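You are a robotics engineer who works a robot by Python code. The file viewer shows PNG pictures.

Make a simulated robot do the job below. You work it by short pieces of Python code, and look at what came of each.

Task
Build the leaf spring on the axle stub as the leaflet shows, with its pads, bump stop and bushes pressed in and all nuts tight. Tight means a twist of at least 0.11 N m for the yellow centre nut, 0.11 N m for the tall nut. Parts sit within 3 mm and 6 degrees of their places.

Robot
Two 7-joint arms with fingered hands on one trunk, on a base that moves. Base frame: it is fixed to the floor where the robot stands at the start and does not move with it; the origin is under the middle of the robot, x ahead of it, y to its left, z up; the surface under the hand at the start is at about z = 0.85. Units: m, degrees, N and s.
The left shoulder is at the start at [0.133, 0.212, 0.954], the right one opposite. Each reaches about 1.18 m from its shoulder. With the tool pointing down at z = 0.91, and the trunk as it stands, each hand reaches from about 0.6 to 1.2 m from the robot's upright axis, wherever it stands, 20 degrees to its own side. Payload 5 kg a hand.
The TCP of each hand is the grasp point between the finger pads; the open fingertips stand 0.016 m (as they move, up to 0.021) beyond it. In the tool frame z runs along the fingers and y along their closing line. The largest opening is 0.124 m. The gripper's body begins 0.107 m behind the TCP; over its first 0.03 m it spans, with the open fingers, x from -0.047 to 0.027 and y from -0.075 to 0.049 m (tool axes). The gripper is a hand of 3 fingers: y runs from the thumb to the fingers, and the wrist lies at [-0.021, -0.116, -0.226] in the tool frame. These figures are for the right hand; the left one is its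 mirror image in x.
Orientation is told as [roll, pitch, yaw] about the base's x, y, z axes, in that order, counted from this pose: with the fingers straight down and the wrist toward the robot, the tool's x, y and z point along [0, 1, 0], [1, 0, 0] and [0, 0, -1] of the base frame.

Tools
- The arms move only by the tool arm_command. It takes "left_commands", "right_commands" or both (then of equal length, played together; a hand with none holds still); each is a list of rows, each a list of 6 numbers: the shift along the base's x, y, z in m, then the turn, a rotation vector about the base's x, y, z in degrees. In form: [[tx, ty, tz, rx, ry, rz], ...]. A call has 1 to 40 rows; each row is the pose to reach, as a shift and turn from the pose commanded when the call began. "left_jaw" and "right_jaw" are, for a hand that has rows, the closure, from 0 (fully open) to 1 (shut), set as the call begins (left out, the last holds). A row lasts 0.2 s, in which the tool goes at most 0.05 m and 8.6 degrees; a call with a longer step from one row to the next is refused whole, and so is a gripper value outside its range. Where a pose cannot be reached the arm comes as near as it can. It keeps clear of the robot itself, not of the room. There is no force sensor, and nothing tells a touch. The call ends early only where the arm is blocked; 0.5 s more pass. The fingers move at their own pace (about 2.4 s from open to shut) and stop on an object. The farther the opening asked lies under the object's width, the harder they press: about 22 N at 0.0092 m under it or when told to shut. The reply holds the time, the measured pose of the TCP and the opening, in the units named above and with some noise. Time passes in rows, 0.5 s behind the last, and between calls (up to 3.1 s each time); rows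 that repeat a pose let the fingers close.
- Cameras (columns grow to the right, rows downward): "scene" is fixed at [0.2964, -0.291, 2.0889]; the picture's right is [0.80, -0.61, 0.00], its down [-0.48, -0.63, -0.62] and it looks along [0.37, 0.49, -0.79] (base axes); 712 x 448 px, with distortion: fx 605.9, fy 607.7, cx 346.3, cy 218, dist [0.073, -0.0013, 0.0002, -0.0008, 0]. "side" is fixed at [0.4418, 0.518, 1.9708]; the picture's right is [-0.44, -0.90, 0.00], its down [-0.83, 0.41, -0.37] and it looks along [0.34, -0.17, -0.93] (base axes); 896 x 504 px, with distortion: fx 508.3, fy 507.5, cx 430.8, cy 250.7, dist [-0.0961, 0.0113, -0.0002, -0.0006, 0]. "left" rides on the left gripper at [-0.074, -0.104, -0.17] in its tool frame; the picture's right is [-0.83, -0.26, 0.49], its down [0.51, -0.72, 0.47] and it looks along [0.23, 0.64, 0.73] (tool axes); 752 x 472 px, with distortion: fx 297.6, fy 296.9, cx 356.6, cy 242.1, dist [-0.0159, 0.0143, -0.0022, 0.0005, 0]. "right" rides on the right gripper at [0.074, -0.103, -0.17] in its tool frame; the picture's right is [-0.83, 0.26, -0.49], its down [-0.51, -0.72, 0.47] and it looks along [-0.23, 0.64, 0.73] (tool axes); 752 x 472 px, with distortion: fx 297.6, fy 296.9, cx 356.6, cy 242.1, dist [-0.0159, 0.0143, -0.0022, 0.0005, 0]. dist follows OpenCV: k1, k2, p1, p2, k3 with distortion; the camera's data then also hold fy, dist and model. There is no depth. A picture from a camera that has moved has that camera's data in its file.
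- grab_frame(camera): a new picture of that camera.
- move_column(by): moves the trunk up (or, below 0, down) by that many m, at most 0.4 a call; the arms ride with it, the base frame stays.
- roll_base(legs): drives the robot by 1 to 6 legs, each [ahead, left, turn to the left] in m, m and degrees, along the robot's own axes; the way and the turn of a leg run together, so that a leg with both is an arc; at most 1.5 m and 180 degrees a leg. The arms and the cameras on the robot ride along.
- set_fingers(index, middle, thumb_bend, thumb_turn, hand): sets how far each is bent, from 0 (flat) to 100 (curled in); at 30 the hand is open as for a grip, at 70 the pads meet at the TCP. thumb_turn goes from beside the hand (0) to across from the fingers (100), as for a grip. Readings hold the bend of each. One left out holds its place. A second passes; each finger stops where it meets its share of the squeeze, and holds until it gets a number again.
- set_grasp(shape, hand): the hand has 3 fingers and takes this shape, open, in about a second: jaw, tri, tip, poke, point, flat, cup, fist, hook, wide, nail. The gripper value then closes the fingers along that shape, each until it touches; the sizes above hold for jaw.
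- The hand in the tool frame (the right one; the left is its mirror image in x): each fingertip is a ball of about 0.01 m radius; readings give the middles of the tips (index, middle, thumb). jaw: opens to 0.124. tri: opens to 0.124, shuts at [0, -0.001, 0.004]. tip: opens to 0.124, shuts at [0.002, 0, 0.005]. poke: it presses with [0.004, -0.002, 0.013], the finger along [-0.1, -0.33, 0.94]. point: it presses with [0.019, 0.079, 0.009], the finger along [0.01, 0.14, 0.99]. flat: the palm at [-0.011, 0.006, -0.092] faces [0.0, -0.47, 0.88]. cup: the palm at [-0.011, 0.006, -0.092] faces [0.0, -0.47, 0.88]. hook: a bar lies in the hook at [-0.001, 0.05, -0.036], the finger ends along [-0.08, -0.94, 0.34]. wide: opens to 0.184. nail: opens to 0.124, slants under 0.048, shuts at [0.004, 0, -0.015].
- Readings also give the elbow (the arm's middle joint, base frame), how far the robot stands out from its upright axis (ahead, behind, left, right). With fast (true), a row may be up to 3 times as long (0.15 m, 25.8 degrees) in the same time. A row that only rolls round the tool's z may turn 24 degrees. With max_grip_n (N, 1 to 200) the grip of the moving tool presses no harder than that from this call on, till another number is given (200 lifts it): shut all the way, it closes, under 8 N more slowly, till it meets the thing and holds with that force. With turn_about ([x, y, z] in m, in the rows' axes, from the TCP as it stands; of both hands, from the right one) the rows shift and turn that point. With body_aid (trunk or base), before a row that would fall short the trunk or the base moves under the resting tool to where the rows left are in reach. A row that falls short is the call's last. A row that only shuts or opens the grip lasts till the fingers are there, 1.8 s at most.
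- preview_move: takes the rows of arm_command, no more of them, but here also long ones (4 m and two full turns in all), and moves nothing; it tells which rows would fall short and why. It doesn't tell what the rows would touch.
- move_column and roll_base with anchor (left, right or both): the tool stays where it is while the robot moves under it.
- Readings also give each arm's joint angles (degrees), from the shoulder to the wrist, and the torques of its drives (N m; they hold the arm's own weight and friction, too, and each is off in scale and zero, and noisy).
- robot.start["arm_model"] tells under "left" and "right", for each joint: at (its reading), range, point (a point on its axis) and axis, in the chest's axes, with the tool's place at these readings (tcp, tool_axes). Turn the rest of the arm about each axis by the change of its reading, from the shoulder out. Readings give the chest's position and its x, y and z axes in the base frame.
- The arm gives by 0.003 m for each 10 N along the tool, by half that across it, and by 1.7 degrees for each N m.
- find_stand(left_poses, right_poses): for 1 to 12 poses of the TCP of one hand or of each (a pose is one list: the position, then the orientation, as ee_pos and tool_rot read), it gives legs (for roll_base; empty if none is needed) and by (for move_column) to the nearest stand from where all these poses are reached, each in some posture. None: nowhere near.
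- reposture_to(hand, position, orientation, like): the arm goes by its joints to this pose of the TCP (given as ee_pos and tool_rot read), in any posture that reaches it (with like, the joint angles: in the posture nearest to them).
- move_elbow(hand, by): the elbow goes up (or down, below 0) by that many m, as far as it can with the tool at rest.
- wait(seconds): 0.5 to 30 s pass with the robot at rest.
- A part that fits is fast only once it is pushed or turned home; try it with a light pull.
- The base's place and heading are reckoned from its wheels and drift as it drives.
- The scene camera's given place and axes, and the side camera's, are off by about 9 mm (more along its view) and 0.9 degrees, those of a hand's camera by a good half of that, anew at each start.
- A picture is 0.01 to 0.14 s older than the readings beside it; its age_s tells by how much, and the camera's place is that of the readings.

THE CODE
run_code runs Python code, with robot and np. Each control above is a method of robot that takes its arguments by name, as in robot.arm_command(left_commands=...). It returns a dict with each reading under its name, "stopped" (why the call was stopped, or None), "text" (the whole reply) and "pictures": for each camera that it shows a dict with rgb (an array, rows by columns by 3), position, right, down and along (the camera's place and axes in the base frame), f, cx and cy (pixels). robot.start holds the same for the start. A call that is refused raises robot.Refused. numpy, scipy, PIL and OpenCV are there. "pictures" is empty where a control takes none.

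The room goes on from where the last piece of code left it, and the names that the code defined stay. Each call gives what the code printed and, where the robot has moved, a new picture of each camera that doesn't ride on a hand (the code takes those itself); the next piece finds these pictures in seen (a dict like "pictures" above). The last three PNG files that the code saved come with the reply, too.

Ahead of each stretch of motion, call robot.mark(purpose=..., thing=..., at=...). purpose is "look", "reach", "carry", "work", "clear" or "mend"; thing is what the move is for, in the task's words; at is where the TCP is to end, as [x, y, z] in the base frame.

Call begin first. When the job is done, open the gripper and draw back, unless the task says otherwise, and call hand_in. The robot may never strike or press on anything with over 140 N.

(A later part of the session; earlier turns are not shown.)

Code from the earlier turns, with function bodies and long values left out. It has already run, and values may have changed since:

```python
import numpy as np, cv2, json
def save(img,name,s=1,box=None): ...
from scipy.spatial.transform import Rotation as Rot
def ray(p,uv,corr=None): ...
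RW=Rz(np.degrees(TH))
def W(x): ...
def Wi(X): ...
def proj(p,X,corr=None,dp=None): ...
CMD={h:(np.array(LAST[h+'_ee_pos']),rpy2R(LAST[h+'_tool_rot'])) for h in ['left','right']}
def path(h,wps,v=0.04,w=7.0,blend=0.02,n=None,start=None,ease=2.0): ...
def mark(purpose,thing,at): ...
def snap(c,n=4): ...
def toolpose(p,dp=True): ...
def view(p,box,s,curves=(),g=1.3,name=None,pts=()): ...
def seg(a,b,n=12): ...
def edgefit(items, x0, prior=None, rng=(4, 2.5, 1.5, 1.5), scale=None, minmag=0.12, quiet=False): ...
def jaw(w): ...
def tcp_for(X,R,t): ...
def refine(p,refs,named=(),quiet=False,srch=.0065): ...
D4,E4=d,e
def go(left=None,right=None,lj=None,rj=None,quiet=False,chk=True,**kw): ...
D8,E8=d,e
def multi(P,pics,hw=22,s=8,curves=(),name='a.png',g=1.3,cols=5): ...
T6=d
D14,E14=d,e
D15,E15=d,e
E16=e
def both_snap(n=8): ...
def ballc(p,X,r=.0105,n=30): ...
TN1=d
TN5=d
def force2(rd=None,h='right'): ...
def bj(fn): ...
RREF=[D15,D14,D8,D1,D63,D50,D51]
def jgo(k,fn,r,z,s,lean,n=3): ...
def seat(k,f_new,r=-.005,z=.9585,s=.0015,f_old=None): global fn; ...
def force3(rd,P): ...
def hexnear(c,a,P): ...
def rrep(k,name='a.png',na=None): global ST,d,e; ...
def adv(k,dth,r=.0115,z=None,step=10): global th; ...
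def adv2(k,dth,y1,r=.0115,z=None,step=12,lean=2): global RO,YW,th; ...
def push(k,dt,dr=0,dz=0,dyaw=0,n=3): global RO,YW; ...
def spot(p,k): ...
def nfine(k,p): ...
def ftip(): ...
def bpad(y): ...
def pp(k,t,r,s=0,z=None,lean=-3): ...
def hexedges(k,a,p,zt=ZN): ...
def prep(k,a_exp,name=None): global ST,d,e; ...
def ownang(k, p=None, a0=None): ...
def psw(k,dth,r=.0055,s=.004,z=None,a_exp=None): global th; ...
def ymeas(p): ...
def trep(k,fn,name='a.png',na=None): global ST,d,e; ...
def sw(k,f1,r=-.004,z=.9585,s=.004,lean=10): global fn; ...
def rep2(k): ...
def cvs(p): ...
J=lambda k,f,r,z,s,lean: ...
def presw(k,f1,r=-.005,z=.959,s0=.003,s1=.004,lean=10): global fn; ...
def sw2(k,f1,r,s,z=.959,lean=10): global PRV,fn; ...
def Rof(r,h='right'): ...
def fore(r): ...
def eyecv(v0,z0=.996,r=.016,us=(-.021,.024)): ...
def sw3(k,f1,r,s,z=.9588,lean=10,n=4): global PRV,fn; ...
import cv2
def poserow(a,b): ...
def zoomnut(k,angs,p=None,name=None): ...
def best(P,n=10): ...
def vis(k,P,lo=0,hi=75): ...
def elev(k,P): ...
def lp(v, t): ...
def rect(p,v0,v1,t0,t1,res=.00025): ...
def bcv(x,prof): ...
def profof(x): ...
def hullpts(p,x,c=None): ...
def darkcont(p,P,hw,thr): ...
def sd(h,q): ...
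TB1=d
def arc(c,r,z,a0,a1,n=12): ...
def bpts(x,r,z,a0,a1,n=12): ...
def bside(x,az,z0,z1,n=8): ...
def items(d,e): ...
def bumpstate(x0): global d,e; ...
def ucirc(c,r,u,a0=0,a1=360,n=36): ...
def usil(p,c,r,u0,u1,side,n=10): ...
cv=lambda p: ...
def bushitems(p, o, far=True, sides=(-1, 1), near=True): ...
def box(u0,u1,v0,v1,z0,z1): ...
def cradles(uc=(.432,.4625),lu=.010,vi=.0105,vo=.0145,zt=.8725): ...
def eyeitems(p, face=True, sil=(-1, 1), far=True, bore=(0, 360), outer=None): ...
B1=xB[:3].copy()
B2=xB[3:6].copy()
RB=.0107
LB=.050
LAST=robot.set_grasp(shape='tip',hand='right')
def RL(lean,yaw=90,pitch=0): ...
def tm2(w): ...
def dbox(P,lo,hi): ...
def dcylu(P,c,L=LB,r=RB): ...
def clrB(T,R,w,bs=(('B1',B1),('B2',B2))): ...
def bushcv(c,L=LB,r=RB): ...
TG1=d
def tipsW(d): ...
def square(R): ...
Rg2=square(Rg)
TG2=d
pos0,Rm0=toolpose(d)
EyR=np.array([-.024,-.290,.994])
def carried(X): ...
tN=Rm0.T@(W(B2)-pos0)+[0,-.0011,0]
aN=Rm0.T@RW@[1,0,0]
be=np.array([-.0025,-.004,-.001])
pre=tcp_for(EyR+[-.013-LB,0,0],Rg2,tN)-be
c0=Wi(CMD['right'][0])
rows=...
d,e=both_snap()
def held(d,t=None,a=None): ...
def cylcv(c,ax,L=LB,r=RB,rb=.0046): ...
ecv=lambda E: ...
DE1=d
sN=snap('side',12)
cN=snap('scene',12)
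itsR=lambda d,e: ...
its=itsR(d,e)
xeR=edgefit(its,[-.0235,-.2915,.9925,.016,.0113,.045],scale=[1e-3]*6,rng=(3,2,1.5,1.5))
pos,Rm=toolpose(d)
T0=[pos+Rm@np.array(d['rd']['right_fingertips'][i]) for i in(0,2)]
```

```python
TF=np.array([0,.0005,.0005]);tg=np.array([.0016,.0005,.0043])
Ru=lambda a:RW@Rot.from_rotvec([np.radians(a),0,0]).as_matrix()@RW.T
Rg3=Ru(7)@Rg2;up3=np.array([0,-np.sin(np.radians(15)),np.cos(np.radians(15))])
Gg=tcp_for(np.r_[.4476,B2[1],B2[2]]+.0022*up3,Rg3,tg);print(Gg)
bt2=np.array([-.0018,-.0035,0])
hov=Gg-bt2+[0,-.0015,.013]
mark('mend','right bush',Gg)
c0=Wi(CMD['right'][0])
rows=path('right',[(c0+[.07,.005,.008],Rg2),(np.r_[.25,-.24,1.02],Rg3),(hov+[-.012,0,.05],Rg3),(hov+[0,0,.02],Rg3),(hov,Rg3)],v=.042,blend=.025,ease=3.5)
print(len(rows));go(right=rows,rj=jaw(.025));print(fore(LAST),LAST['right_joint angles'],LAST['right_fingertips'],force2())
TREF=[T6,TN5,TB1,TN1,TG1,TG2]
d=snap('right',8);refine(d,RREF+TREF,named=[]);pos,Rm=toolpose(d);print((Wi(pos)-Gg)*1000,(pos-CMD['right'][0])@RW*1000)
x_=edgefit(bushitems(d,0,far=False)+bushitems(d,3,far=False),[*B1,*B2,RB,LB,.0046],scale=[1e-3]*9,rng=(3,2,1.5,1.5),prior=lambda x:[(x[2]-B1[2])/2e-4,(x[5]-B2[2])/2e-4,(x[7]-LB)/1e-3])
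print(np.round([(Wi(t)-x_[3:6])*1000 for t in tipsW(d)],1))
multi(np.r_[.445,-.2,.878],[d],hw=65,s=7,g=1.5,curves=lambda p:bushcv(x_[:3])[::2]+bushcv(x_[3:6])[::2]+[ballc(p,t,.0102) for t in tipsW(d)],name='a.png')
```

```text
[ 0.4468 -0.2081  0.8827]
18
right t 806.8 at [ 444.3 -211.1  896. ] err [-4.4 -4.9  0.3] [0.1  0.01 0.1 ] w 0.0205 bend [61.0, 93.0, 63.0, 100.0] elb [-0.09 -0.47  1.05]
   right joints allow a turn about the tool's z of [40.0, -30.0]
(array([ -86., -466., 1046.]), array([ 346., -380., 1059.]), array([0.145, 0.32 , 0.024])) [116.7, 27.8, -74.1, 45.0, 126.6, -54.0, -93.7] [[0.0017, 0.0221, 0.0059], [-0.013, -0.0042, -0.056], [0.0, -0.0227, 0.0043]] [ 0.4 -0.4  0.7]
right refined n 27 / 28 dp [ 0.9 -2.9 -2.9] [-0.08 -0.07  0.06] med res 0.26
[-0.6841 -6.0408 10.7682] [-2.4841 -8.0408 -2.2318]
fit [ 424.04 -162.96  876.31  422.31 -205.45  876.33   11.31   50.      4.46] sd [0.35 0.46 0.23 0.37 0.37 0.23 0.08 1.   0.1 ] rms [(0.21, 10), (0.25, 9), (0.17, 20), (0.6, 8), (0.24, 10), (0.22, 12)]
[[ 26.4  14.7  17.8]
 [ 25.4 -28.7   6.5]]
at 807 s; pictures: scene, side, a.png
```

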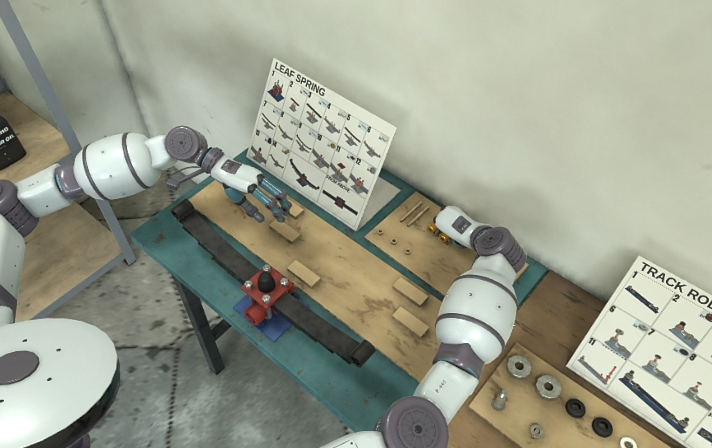

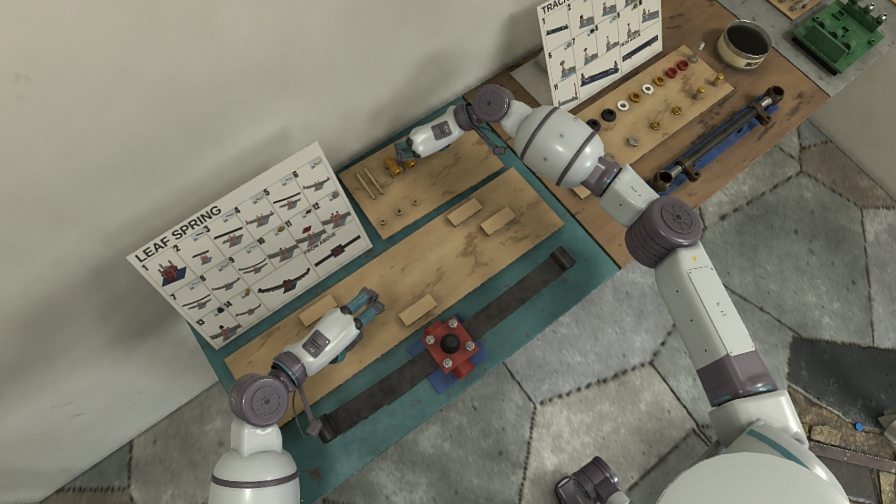

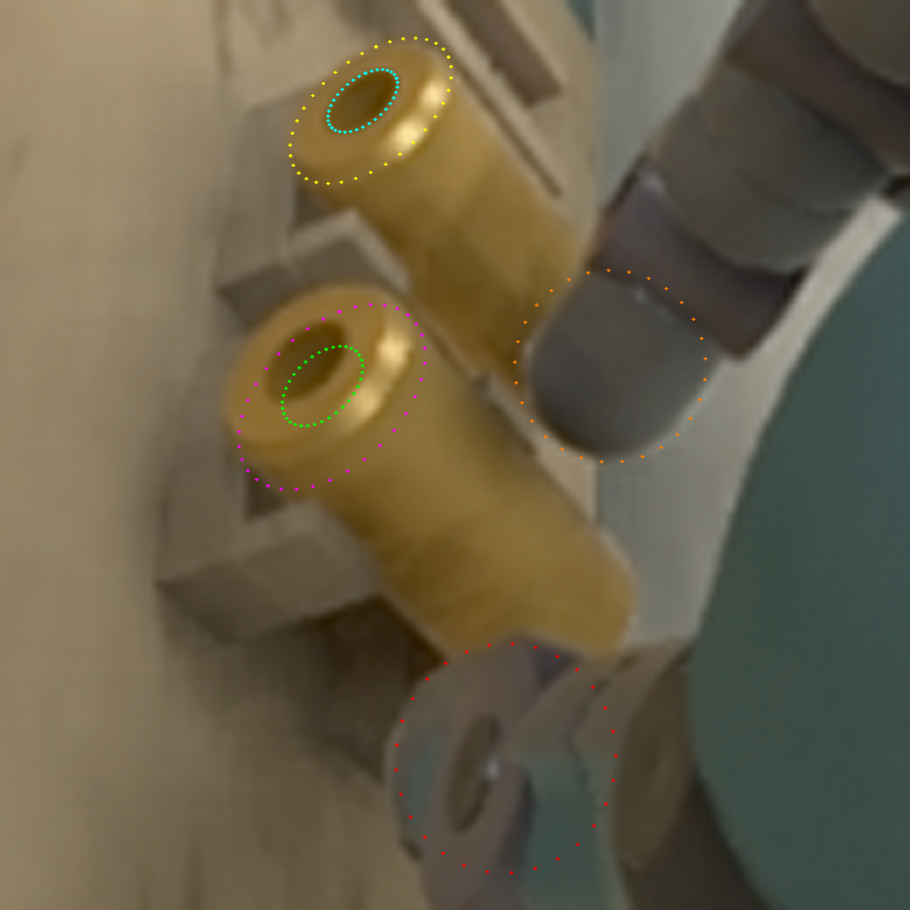

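```python
TG4=d
x_=edgefit(bushitems(d,0,far=False)+bushitems(d,3,far=False),[*B1,B2[0]-.0035,*B2[1:],RB,LB,.0045],scale=[1e-3]*9,rng=(3,2,1.5,1.5),prior=lambda x:[(x[2]-B1[2])/2e-4,(x[5]-B2[2])/2e-4,(x[7]-LB)/1e-3,(x[6]-.0108)/3e-5,(x[1]-B1[1])/4e-4,(x[4]-B2[1])/4e-4])
print(np.round([(Wi(t)-x_[3:6])*1000 for t in tipsW(d)],1))
multi(np.r_[.445,-.2,.878],[d],hw=65,s=7,g=1.5,curves=lambda p:bushcv(x_[:3])+bushcv(x_[3:6])+cradles(uc=(.4325,.463),lu=.011,vi=.011,vo=.0152,zt=.873),name='a.png')
```

```text
fit [ 424.03 -162.98  876.35  418.76 -205.38  876.41   11.3    50.      4.45] sd [0.42 0.55 0.29 0.29 0.3  0.2  0.08 1.   0.09] rms [(0.19, 10), (0.27, 9), (0.19, 20), (0.49, 8), (0.28, 10), (0.13, 20)]
[[ 30.   14.6  17.7]
 [ 28.9 -28.8   6.4]]
at 807 s; pictures: a.png
```

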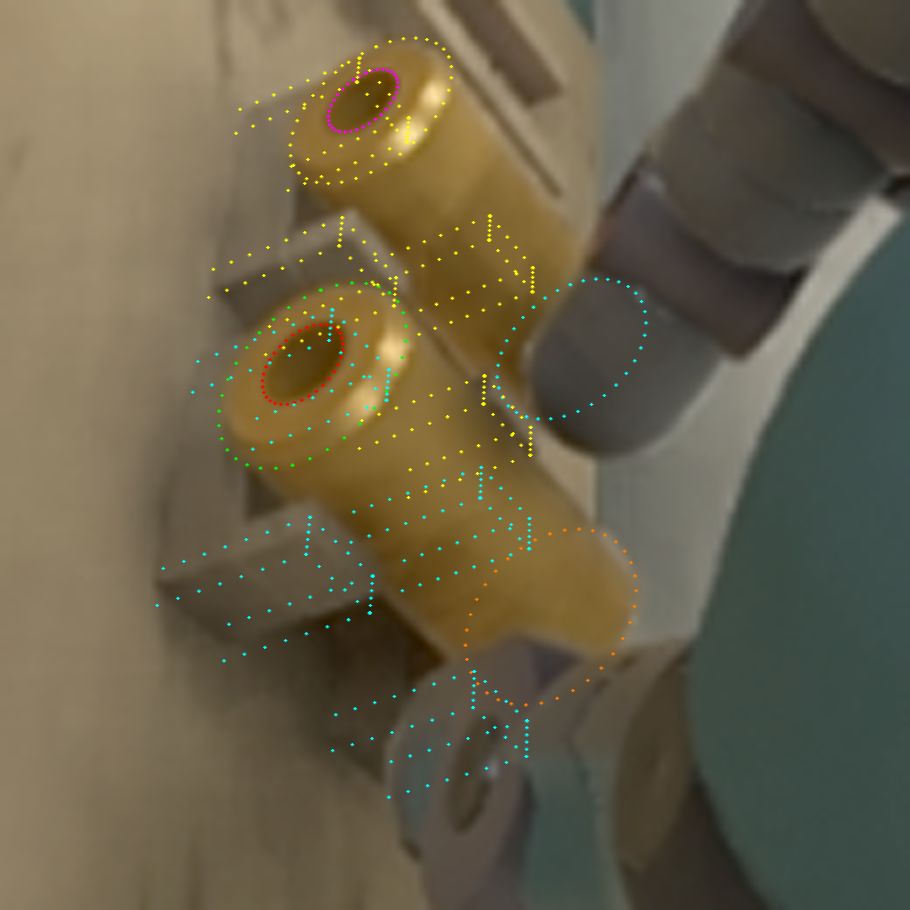

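```python
B2=np.array([.4188,-.2056,.8764])
c0=Wi(CMD['right'][0])
go(right=path('right',[(c0+[0,.0032,-.003],Rg3),(c0+[0,.0046,-.0096],Rg3)],n=4,ease=1,blend=0),quiet=True);print(force2(),LAST['right_fingertips'])
d=snap('right',8);refine(d,RREF+TREF+[TG4],named=[]);pos,Rm=toolpose(d)
tp=np.array([(Wi(t)-B2)*1000 for t in tipsW(d)]);print(np.round(tp,1))
multi(np.r_[.445,-.2,.878],[d],hw=65,s=7,g=1.5,curves=lambda p:bushcv(x_[:3])[::2]+bushcv(B2)+[ballc(p,t,.0102) for t in tipsW(d)],name='a.png')
```

```text
[ 0.5 -0.3  0.6] [[0.0017, 0.0221, 0.0059], [-0.013, -0.0042, -0.056], [0.0, -0.0227, 0.0043]]
right refined n 35 / 36 dp [ 1.2 -2.4 -3. ] [-0.01 -0.03  0.05] med res 0.3
[[ 30.2  20.1   8.7]
 [ 29.2 -23.3  -2.5]]
at 808 s; pictures: scene, side, a.png
```

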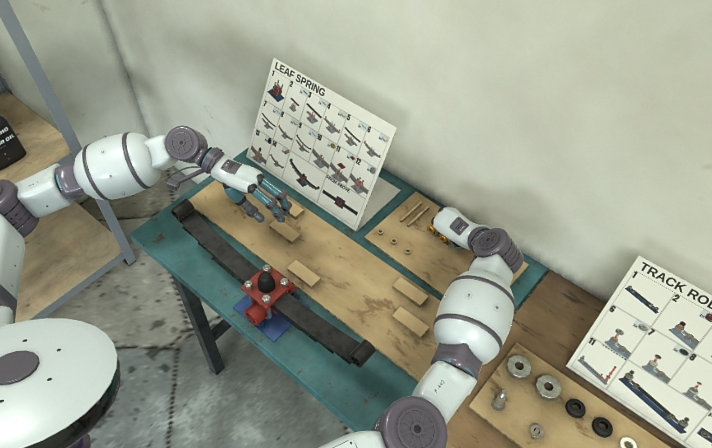

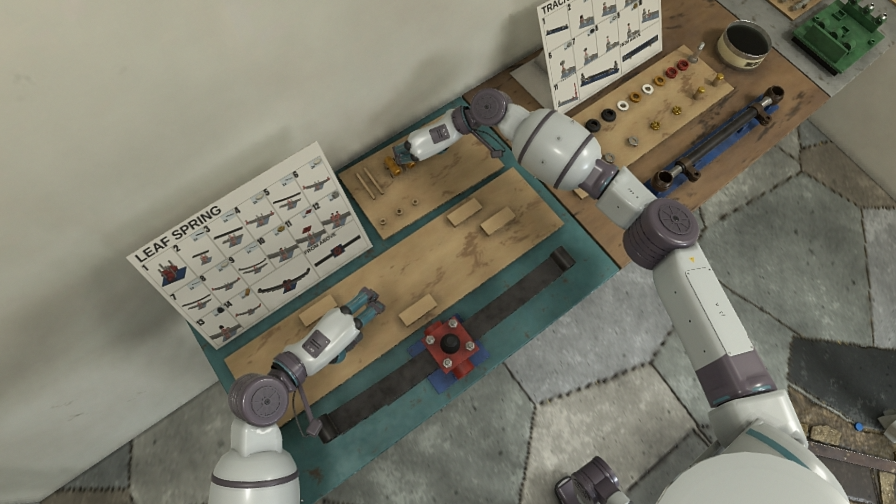

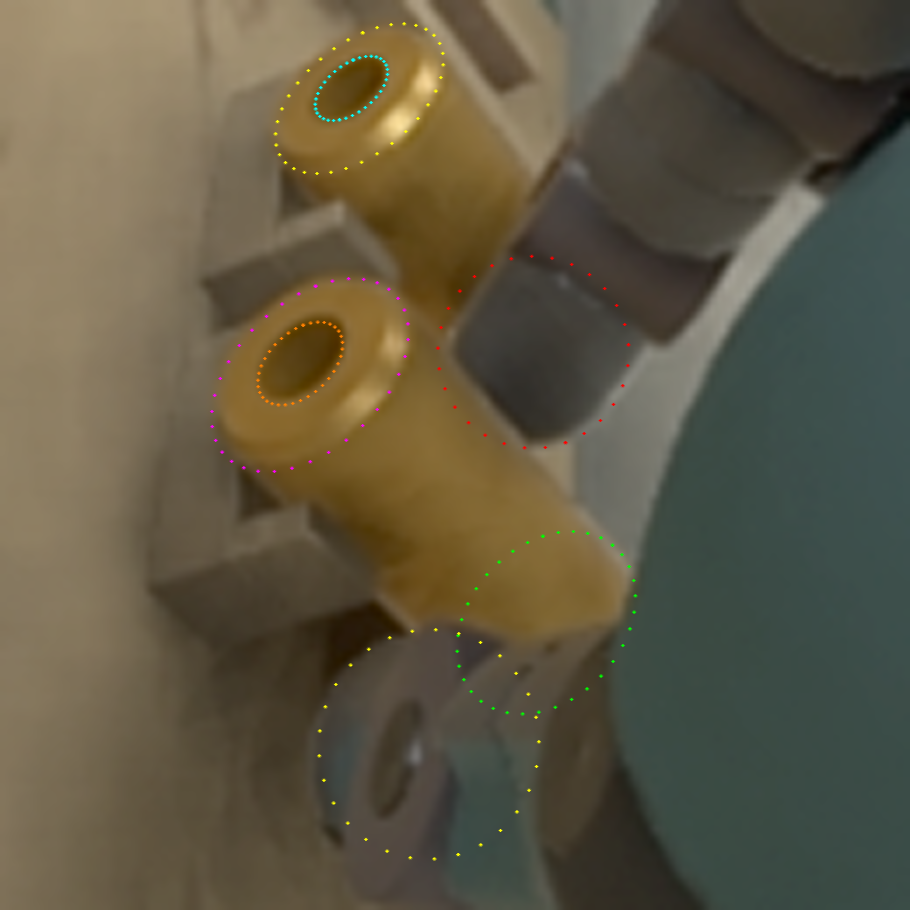

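```python
c0=Wi(CMD['right'][0])
go(right=[(W(c0+[-.0003,.0006,-.0024]),Rg3)],quiet=True);print(force2())
go(right=[CMD['right']],rj=jaw(.008));print(force2(),LAST['right_fingertips'])
d=snap('right',8);refine(d,RREF+TREF+[TG4],named=[]);pos,Rm=toolpose(d)
tp=np.array([(Wi(t)-B2)*1000 for t in tipsW(d)]);print(np.round(tp,1),np.linalg.norm(tp[0]-tp[1]))
multi(np.r_[.445,-.2,.878],[d],hw=65,s=7,g=1.5,curves=lambda p:bushcv(x_[:3])[::2]+bushcv(B2)+[ballc(p,t,.0102) for t in tipsW(d)],name='a.png')
```

```text
[ 0.4  0.6 -0.4]
right t 809.9 at [ 444.  -204.6  883.8] err [-4.3 -3.7  0.1] [0.1  0.01 0.  ] w 0.0178 bend [65.0, 97.0, 64.0, 100.0] elb [-0.09 -0.47  1.04]
   right joints allow a turn about the tool's z of [40.0, -30.0]
[1.2 0.9 1.1] [[0.0027, 0.0169, 0.0046], [-0.0132, -0.0047, -0.0641], [0.0005, -0.0185, 0.0031]]
right refined n 35 / 36 dp [ 1.6 -2.2 -2.6] [-0.01  0.    0.04] med res 0.27
[[ 27.4  16.6   5.1]
 [ 27.2 -17.9  -3.2]] 35.49999999999998
at 810 s; pictures: scene, side, a.png
```

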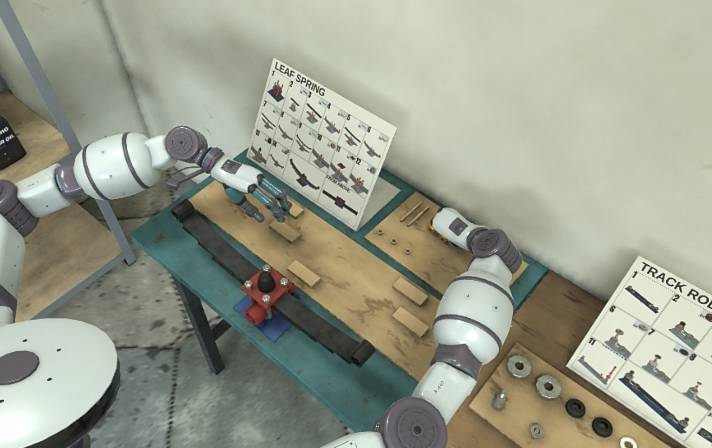

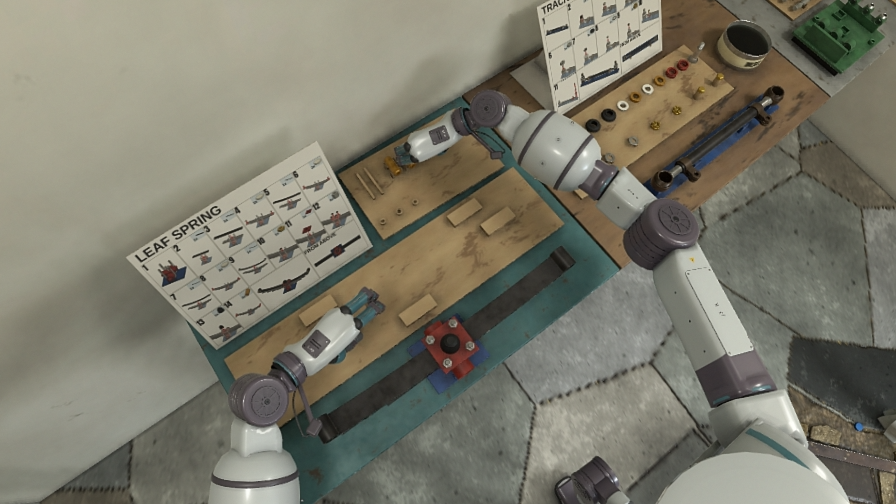

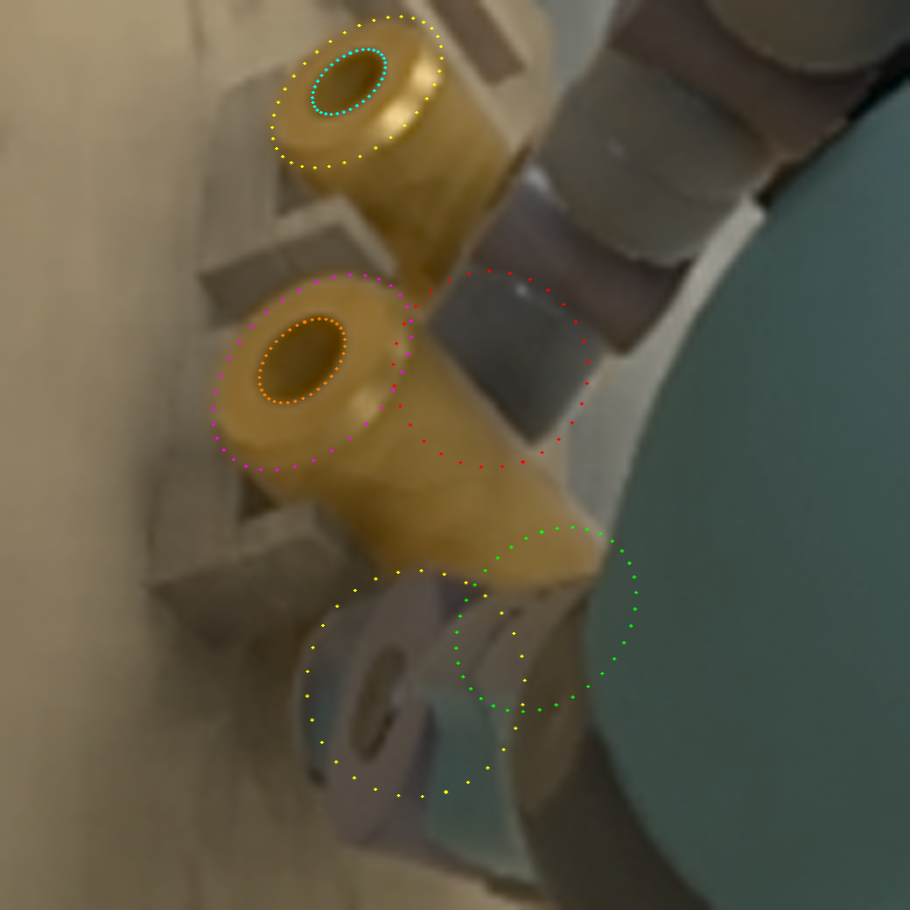

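```python
TG5=d;pos0,Rm0=toolpose(d)
tN=Rm0.T@(W(B2)-pos0);aN=Rm0.T@RW@[1,0,0];print(tN*1000,aN)
EyR=xeR[:3].copy();be=np.array([-.0045,-.0075,0])
Re=RW@Rot.from_rotvec([0,0,np.radians(-.5)]).as_matrix()@RW.T@Rg3
pre=tcp_for(EyR+[-.010-LB,0,0],Re,tN)-be
mark('carry','right bush',pre+be+[.022,0,0])
c0=Wi(CMD['right'][0])
rows=path('right',[(c0+[0,-.002,.030],Rg3),(c0+[-.03,-.005,.07],Rg3),(np.r_[.20,-.25,1.03],Rg3),(pre+[.04,0,.06],Re),(pre+[-.006,0,.042],Re),(pre+[-.004,0,.010],Re),(pre,Re)],v=.035,blend=.02,ease=4)
print(len(rows));go(right=rows);print(fore(LAST),LAST['right_joint angles'],LAST['right_fingertips'],force2())
def eyesnap():
    global d,e,sN,cN,pos,Rm
    d=snap('right',8);refine(d,RREF+[DE1],named=[]);e=snap('left',8);refine(e,[E16,E15,E14,E8,E4],named=[],quiet=True);sN=snap('side',10);cN=snap('scene',10);pos,Rm=toolpose(d)
eyesnap();c,ax=held(d);print((Wi(c+LB*ax)-EyR)*1000,ax@RW)
ecv=lambda E:[ucirc(E[1:],.0168,E[0]),ucirc(E[1:],.0108,E[0]),ucirc(E[1:],.0168,E[0]+.044)]
multi(EyR+[-.02,0,0],[d],hw=100,s=4,g=1.6,curves=cylcv(*held(d))+ecv(EyR),name='a.png')
multi(EyR+[-.015,0,0],[e,sN,cN],hw=36,s=8,g=1.6,curves=cylcv(*held(d))+ecv(EyR),name='b.png')
```

```text
[25.8289 -0.999  -8.2913] [-0.8664  0.0393  0.4978]
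22
right t 815.0 at [ -53.5 -290.9  998.3] err [-1.1 -4.5  0.7] [ 0.2  0.  -0.1] w 0.0158 bend [65.0, 100.0, 65.0, 100.0] elb [-0.48 -0.75  1.11]
   right joints allow a turn about the tool's z of [20.0, -170.0]
(array([-482., -753., 1107.]), array([-154., -459., 1161.]), array([ 0.255,  1.   , -0.021])) [120.1, 89.3, -76.1, 135.4, 116.7, -37.5, -55.4] [[0.0016, 0.0155, 0.0047], [-0.0113, -0.0031, -0.0712], [0.0, -0.0186, 0.0032]] [ 0.2 -0.1  1.4]
right refined n 21 / 21 dp [-2.9 -6.1 -1.2] [-0.03  0.04  0.3 ] med res 0.09
[-9.5432 -2.2562 -0.174 ] [ 1.     -0.0074 -0.    ]
at 815 s; pictures: scene, side, a.png, b.png
```

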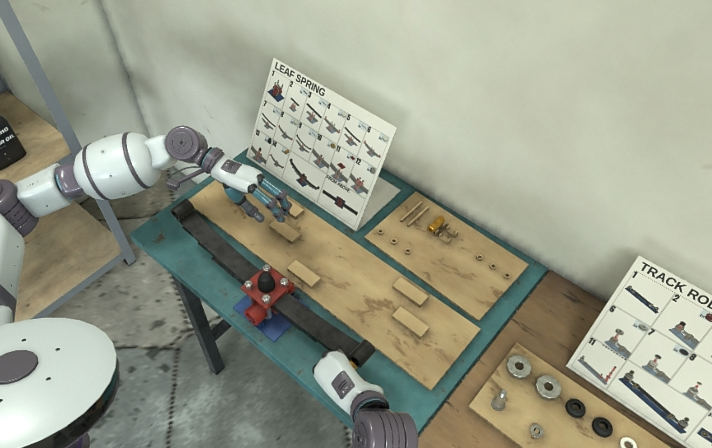

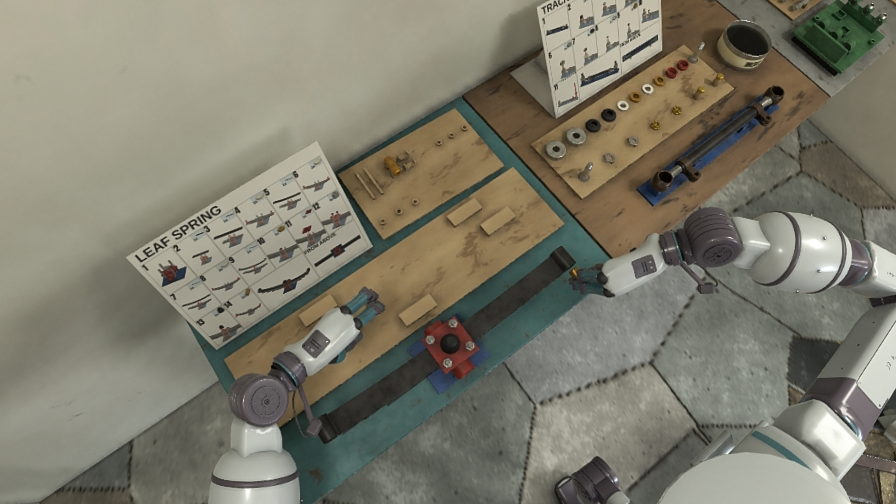

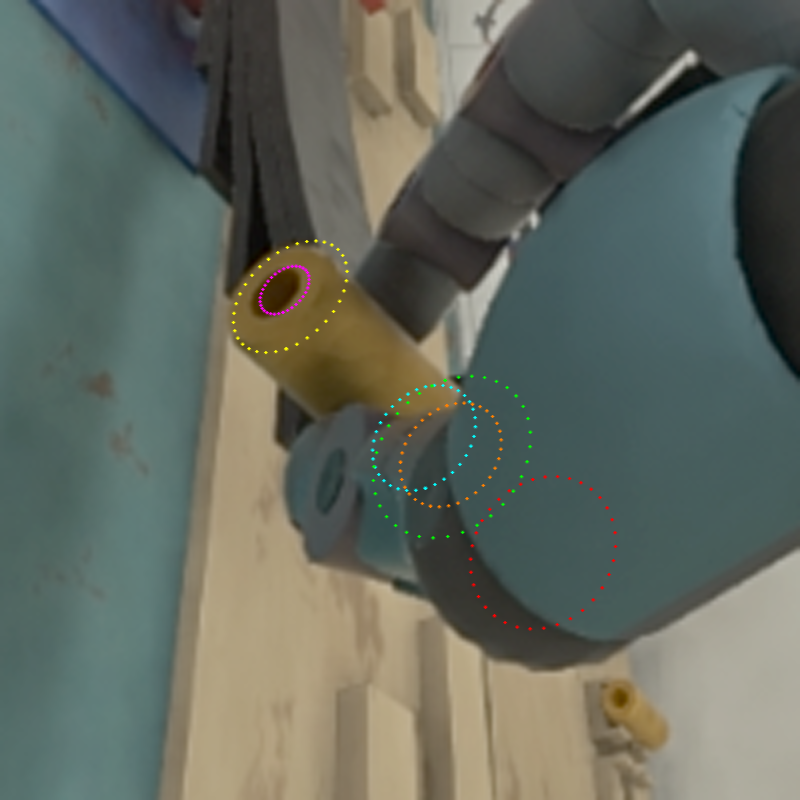

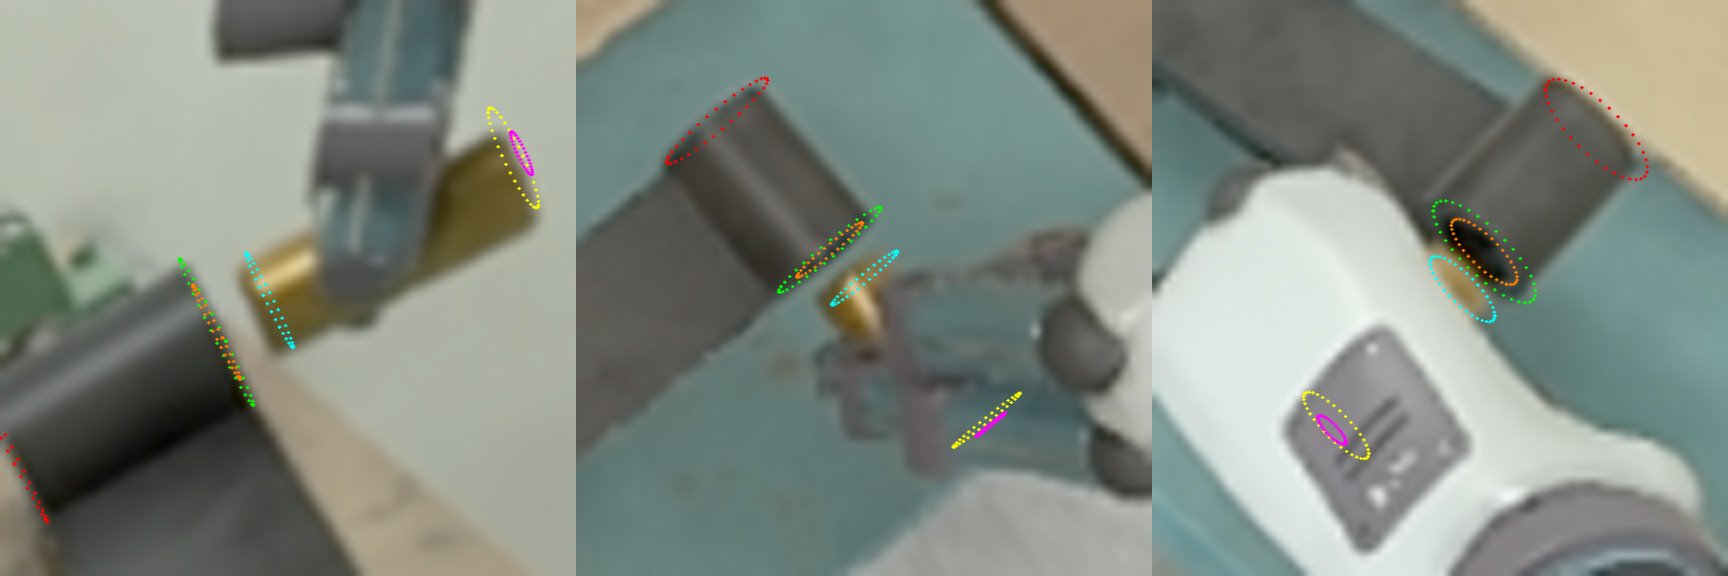

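```python
def frame(ax):
    n1=np.cross([0,0,1.],ax);n1/=np.linalg.norm(n1);return n1,np.cross(ax,n1)
def axof(x): a=np.array([1,np.tan(np.radians(x[3])),np.tan(np.radians(x[4]))]);return a/np.linalg.norm(a)
def ccirc(x,r,s,a0=0,a1=360,n=20):
    ax=axof(x);n1,n2=frame(ax);t=np.radians(np.linspace(a0,a1,n))[:,None];return W(np.array(x[:3])+s*ax+r*(np.cos(t)*n1+np.sin(t)*n2))
def csil(p,x,r,s0,s1,side,n=8):
    ax=axof(x);tk=Wi(ray(p,np.array([p['cx'],p['cy']]))[0]);dv=np.array(x[:3])-tk;dv-=ax*(dv@ax);L=np.linalg.norm(dv);dv/=L;nn=np.cross(ax,dv)*side
    q=np.array(x[:3])+nn*r*np.sqrt(1-(r/L)**2)-dv*r*r/L;return seg(W(q+s0*ax),W(q+s1*ax),n)
def prof(p,P0,P1,dirv,span=.024,n=12,m=241):
    # mean colour profile across a segment
    t=np.linspace(-span,span,m);Q=np.array([proj(p,W(np.linspace(P0,P1,n)+s*np.array(dirv))) for s in t]).astype(np.float32)
    return t,cv2.remap(p['rgb'].astype(np.float32),Q[...,0],Q[...,1],cv2.INTER_CUBIC).mean(1)
def showprof(t,I,step=10): print(' '.join(f'{a*1000:.0f}:{int(b[0])}/{int(b[2])}' for a,b in zip(t[::step],I[::step])))
def edges(t,I,k=4):
    g=np.linalg.norm(np.gradient(I,axis=0),axis=1);j=[i for i in range(2,len(g)-2) if g[i]>=g[i-1] and g[i]>g[i+1]];j=sorted(sorted(j,key=lambda i:-g[i])[:k]);return [(round(t[i]*1000,1),round(float(g[i]),1)) for i in j]
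E0=EyR.copy()
print('left eye  z',edges(*prof(e,E0+[.008,0,0],E0+[.038,0,0],[0,.13,.99])))
print('left far  z',edges(*prof(e,E0+[-.018,0,0],E0+[-.012,0,0],[0,.13,.99])))
print('left near z',edges(*prof(e,E0+[-.056,0,0],E0+[-.047,0,0],[0,.13,.99])))
print('left u',edges(*prof(e,E0+[0,0,-.004],E0+[0,0,.004],[1,0,0],span=.07,m=701),k=8))
tk=Wi(ray(sN,(430,250))[0])-E0;nn=np.cross([1,0,0],tk);nn/=-np.linalg.norm(nn);print(nn)
print('side eye',edges(*prof(sN,E0+[.008,0,0],E0+[.036,0,0],nn),k=6))
print('side bush',edges(*prof(sN,E0+[-.0145,0,0],E0+[-.012,0,0],nn),k=6))
xb0=np.r_[Wi(c),-.4,0]
xb1=edgefit([(d,lambda x:ccirc(x,.0045,0)),(d,lambda x:csil(d,x,RB,.004,.020,-1)),(d,lambda x:csil(d,x,RB,.008,.042,1,12)),(e,lambda x:csil(e,x,RB,.003,.012,1)),(e,lambda x:csil(e,x,RB,.003,.012,-1)),(e,lambda x:csil(e,x,RB,.040,.047,1)),(e,lambda x:csil(e,x,RB,.040,.047,-1))],xb0,rng=(2.5,2,1.5,1.5),prior=lambda x:[(x[3]+.4)/1.5])
print((xb1[:3]+LB*axof(xb1)-EyR)*1000)
multi(EyR+[-.03,0,0],[d,e,sN,cN],hw=45,s=5,g=1.6,curves=cylcv(W(xb1[:3]),RW@axof(xb1)),name='b.png')
```

```text
left eye  z [(np.float64(4.2), 3.9), (np.float64(4.8), 4.1), (np.float64(5.2), 3.9), (np.float64(8.8), 3.7)]
left far  z [(np.float64(-12.0), 10.8), (np.float64(2.0), 13.2), (np.float64(5.2), 10.9), (np.float64(9.2), 6.9)]
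left near z [(np.float64(-14.4), 11.7), (np.float64(6.4), 12.4), (np.float64(6.8), 12.6), (np.float64(17.8), 4.2)]
left u [(np.float64(-58.4), 16.6), (np.float64(-41.2), 2.1), (np.float64(-27.4), 3.1), (np.float64(-20.8), 6.3), (np.float64(-10.0), 7.0), (np.float64(-7.2), 15.8), (np.float64(-1.2), 13.7), (np.float64(44.8), 11.7)]
[-0.      0.912  -0.4103]
side eye [(np.float64(-13.8), 6.7), (np.float64(5.0), 2.5), (np.float64(5.6), 2.7), (np.float64(6.0), 2.7), (np.float64(6.4), 2.5), (np.float64(18.6), 2.7)]
side bush [(np.float64(-8.6), 2.3), (np.float64(-2.8), 1.8), (np.float64(0.4), 13.1), (np.float64(3.6), 14.0), (np.float64(9.4), 1.5), (np.float64(12.0), 6.7)]
fit [ -80.86 -291.63  988.98   -0.84    2.18] sd [0.29 0.29 0.19 0.72 0.4 ] rms [(0.1, 20), (0.26, 8), (0.35, 12), (0.05, 8), (1.05, 6), (0.75, 8), (0.16, 8)]
[-7.5156 -0.4562 -1.3154]
at 815 s; pictures: b.png
```

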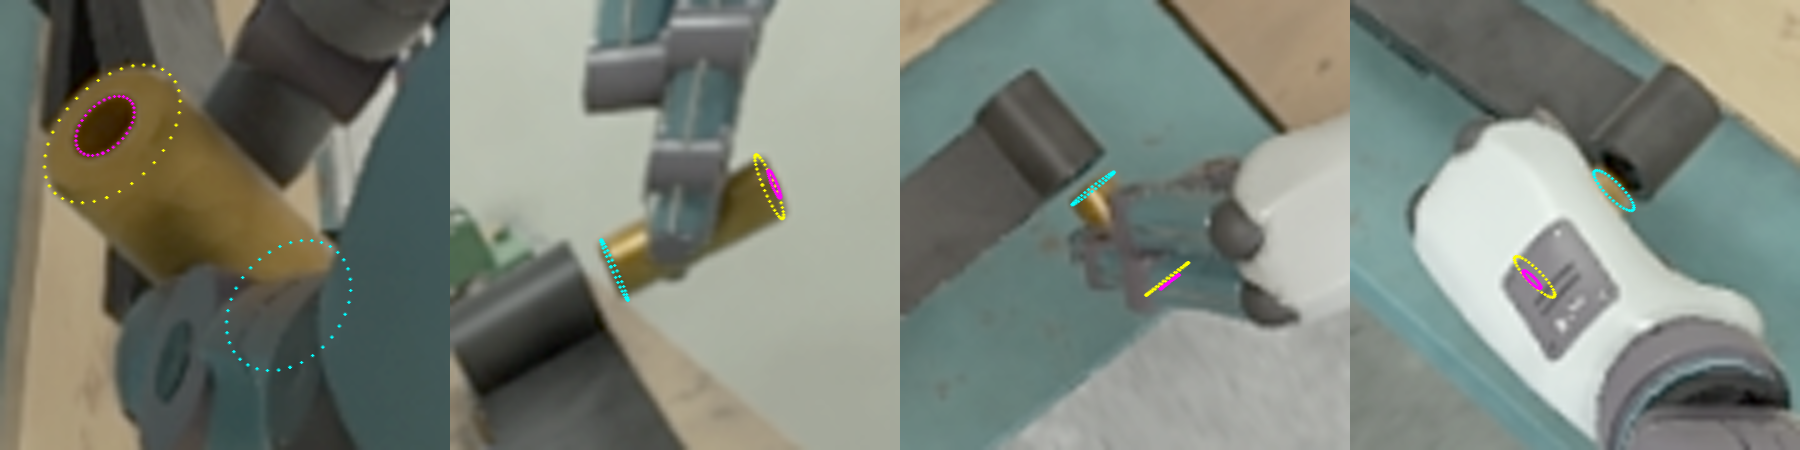

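```python
t,I=prof(e,E0+[.001,0,0],E0+[.010,0,0],[0,.13,.99]);showprof(t,I);print(edges(t,I,6))
t,I=prof(e,E0+[.034,0,0],E0+[.042,0,0],[0,.13,.99]);showprof(t,I);print(edges(t,I,6))
```

```text
-24:19/18 -22:16/15 -20:14/13 -18:11/9 -16:3/2 -14:4/2 -12:6/4 -10:9/7 -8:13/11 -6:17/14 -4:19/17 -2:22/19 0:25/23 2:32/31 4:48/48 6:70/70 8:68/69 10:49/49 12:43/42 14:52/50 16:92/89 18:123/118 20:126/120 22:130/124 24:136/128
[(np.float64(-17.6), 1.7), (np.float64(-10.6), 0.8), (np.float64(4.6), 4.3), (np.float64(9.2), 3.6), (np.float64(15.8), 9.1), (np.float64(22.4), 1.1)]
-24:29/28 -22:26/25 -20:24/23 -18:17/16 -16:5/4 -14:5/2 -12:8/5 -10:11/8 -8:14/12 -6:18/15 -4:22/19 -2:25/22 0:29/26 2:35/33 4:49/48 6:67/67 8:69/69 10:52/52 12:45/44 14:51/49 16:55/52 18:38/33 20:54/49 22:50/47 24:38/37
[(np.float64(4.6), 3.5), (np.float64(9.2), 3.1), (np.float64(17.0), 4.1), (np.float64(19.2), 4.4), (np.float64(19.6), 4.7), (np.float64(22.2), 2.9)]
at 815 s; pictures: none, as the robot has not moved
```

```python
def rotabout(h,P,rv,shift=(0,0,0),true_pos=None):
    # new commanded pose: the true tool turns by rv (kit degrees) about kit point P, then shifts
    Rr=Rot.from_rotvec(np.radians(rv)).as_matrix();T=Wi(true_pos);dT=P+Rr@(T-P)-T+shift
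    return Wi(CMD[h][0])+dT,RW@Rr@RW.T@CMD[h][1]
nose=xb1[:3]+LB*axof(xb1)
a,Re2=rotabout('right',nose,[0,3.2,0],[.003,.0009,.0008],pos)
mark('work','right bush',a+be+[.045,0,0])
go(right=path('right',[(a,Re2),(a+[.0095,0,0],Re2)],n=7,ease=1,blend=0));print(force2(),LAST['right_fingertips'])
def bushrep(E0=None):
    E0=EyR if E0 is None else E0
    eyesnap()
    print('left u',edges(*prof(e,E0+[0,0,-.008],E0+[0,0,-.003],[1,0,0],span=.075,m=751),k=7))
    multi(E0+[-.005,0,0],[d,e,sN,cN],hw=45,s=5,g=1.6,name='b.png')
bushrep();print('left near z',edges(*prof(e,E0+[-.043,0,0],E0+[-.035,0,0],[0,.13,.99])));print('left far  z',edges(*prof(e,E0+[-.007,0,0],E0+[-.003,0,0],[0,.13,.99])))
```

```text
right t 816.7 at [ -42.5 -288.8 1000.9] err [-3.1 -3.3  1.1] [ 0.18 -0.14 -0.34] w 0.0161 bend [65.0, 100.0, 64.0, 100.0] elb [-0.46 -0.75  1.11]
   right joints allow a turn about the tool's z of [40.0, -170.0]
[ 0.9 -1.1  2.5] [[0.0029, 0.0159, 0.0046], [-0.0113, -0.0031, -0.0712], [0.0018, -0.0189, 0.0033]]
right refined n 63 / 63 dp [-2.2 -4.8 -0.8] [-0.04  0.04  0.21] med res 0.13
left u [(np.float64(-48.2), 14.0), (np.float64(-29.6), 1.3), (np.float64(-26.8), 1.2), (np.float64(-25.6), 1.8), (np.float64(-2.2), 1.3), (np.float64(42.0), 1.1), (np.float64(45.4), 12.8)]
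left near z [(np.float64(-9.4), 11.5), (np.float64(11.8), 6.3), (np.float64(12.2), 6.4), (np.float64(19.8), 3.0)]
left far  z [(np.float64(-11.4), 8.7), (np.float64(-11.0), 8.7), (np.float64(2.4), 7.9), (np.float64(10.2), 9.3)]
at 817 s; pictures: scene, side, b.png
```

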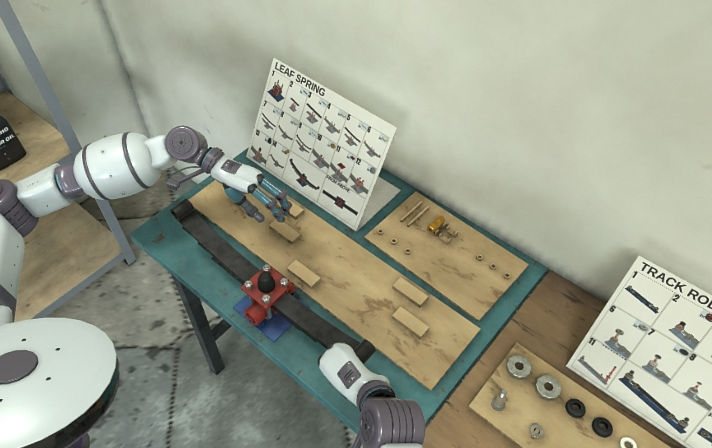

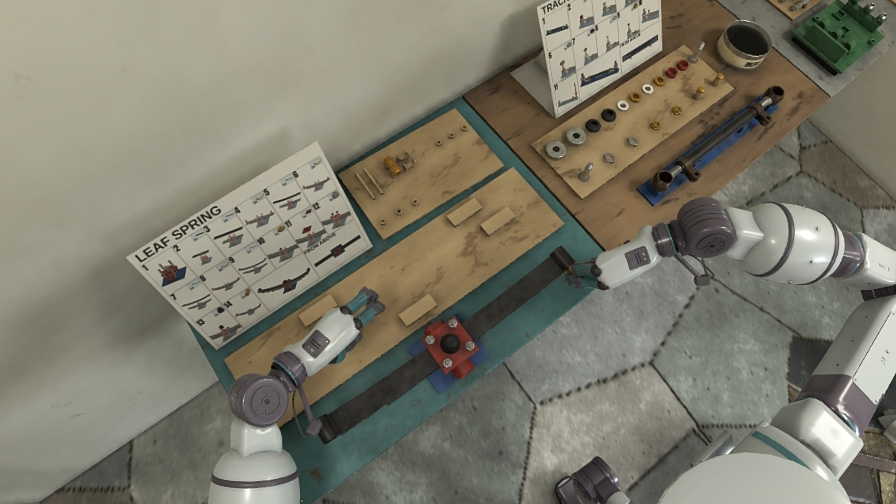

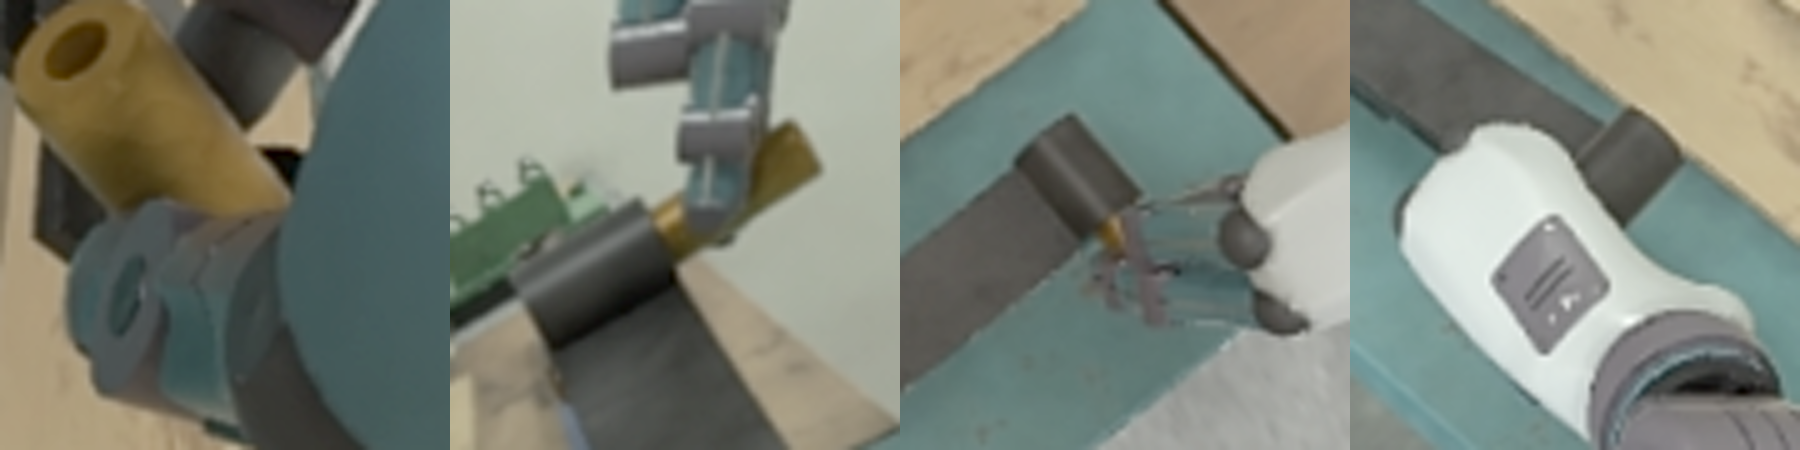

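```python
c0=Wi(CMD['right'][0])
go(right=path('right',[(c0+[.0105,0,-.0012],Re2)],n=5,ease=1));print(force2(),LAST['right_fingertips'])
bushrep();print('left near z',edges(*prof(e,E0+[-.034,0,0],E0+[-.028,0,0],[0,.13,.99])))
print(np.round([(Wi(t)-EyR)*1000 for t in tipsW(d)],1))
```

```text
right t 817.9 at [ -32.7 -288.9  998.9] err [-3.7 -3.4  0.3] [ 0.18 -0.14 -0.34] w 0.016 bend [65.0, 100.0, 65.0, 100.0] elb [-0.45 -0.75  1.11]
   right joints allow a turn about the tool's z of [40.0, -170.0]
[ 0.5 -0.4  1.9] [[0.0035, 0.0161, 0.0046], [-0.0113, -0.0031, -0.0712], [0.0021, -0.0183, 0.0034]]
right refined n 4 / 4 dp [-3.2 -5.1 -2.1] [-0.05  0.03  0.11] med res 0.23
left u [(np.float64(-37.4), 13.8), (np.float64(-21.0), 1.1), (np.float64(-17.2), 1.8), (np.float64(-15.6), 1.3), (np.float64(0.8), 2.3), (np.float64(42.6), 1.2), (np.float64(45.8), 12.8)]
left near z [(np.float64(-11.4), 11.8), (np.float64(10.0), 11.6), (np.float64(22.2), 3.9), (np.float64(22.8), 3.9)]
[[-10.2  15.4   6.7]
 [-11.8 -17.9  -2. ]]
at 818 s; pictures: scene, side, b.png
```

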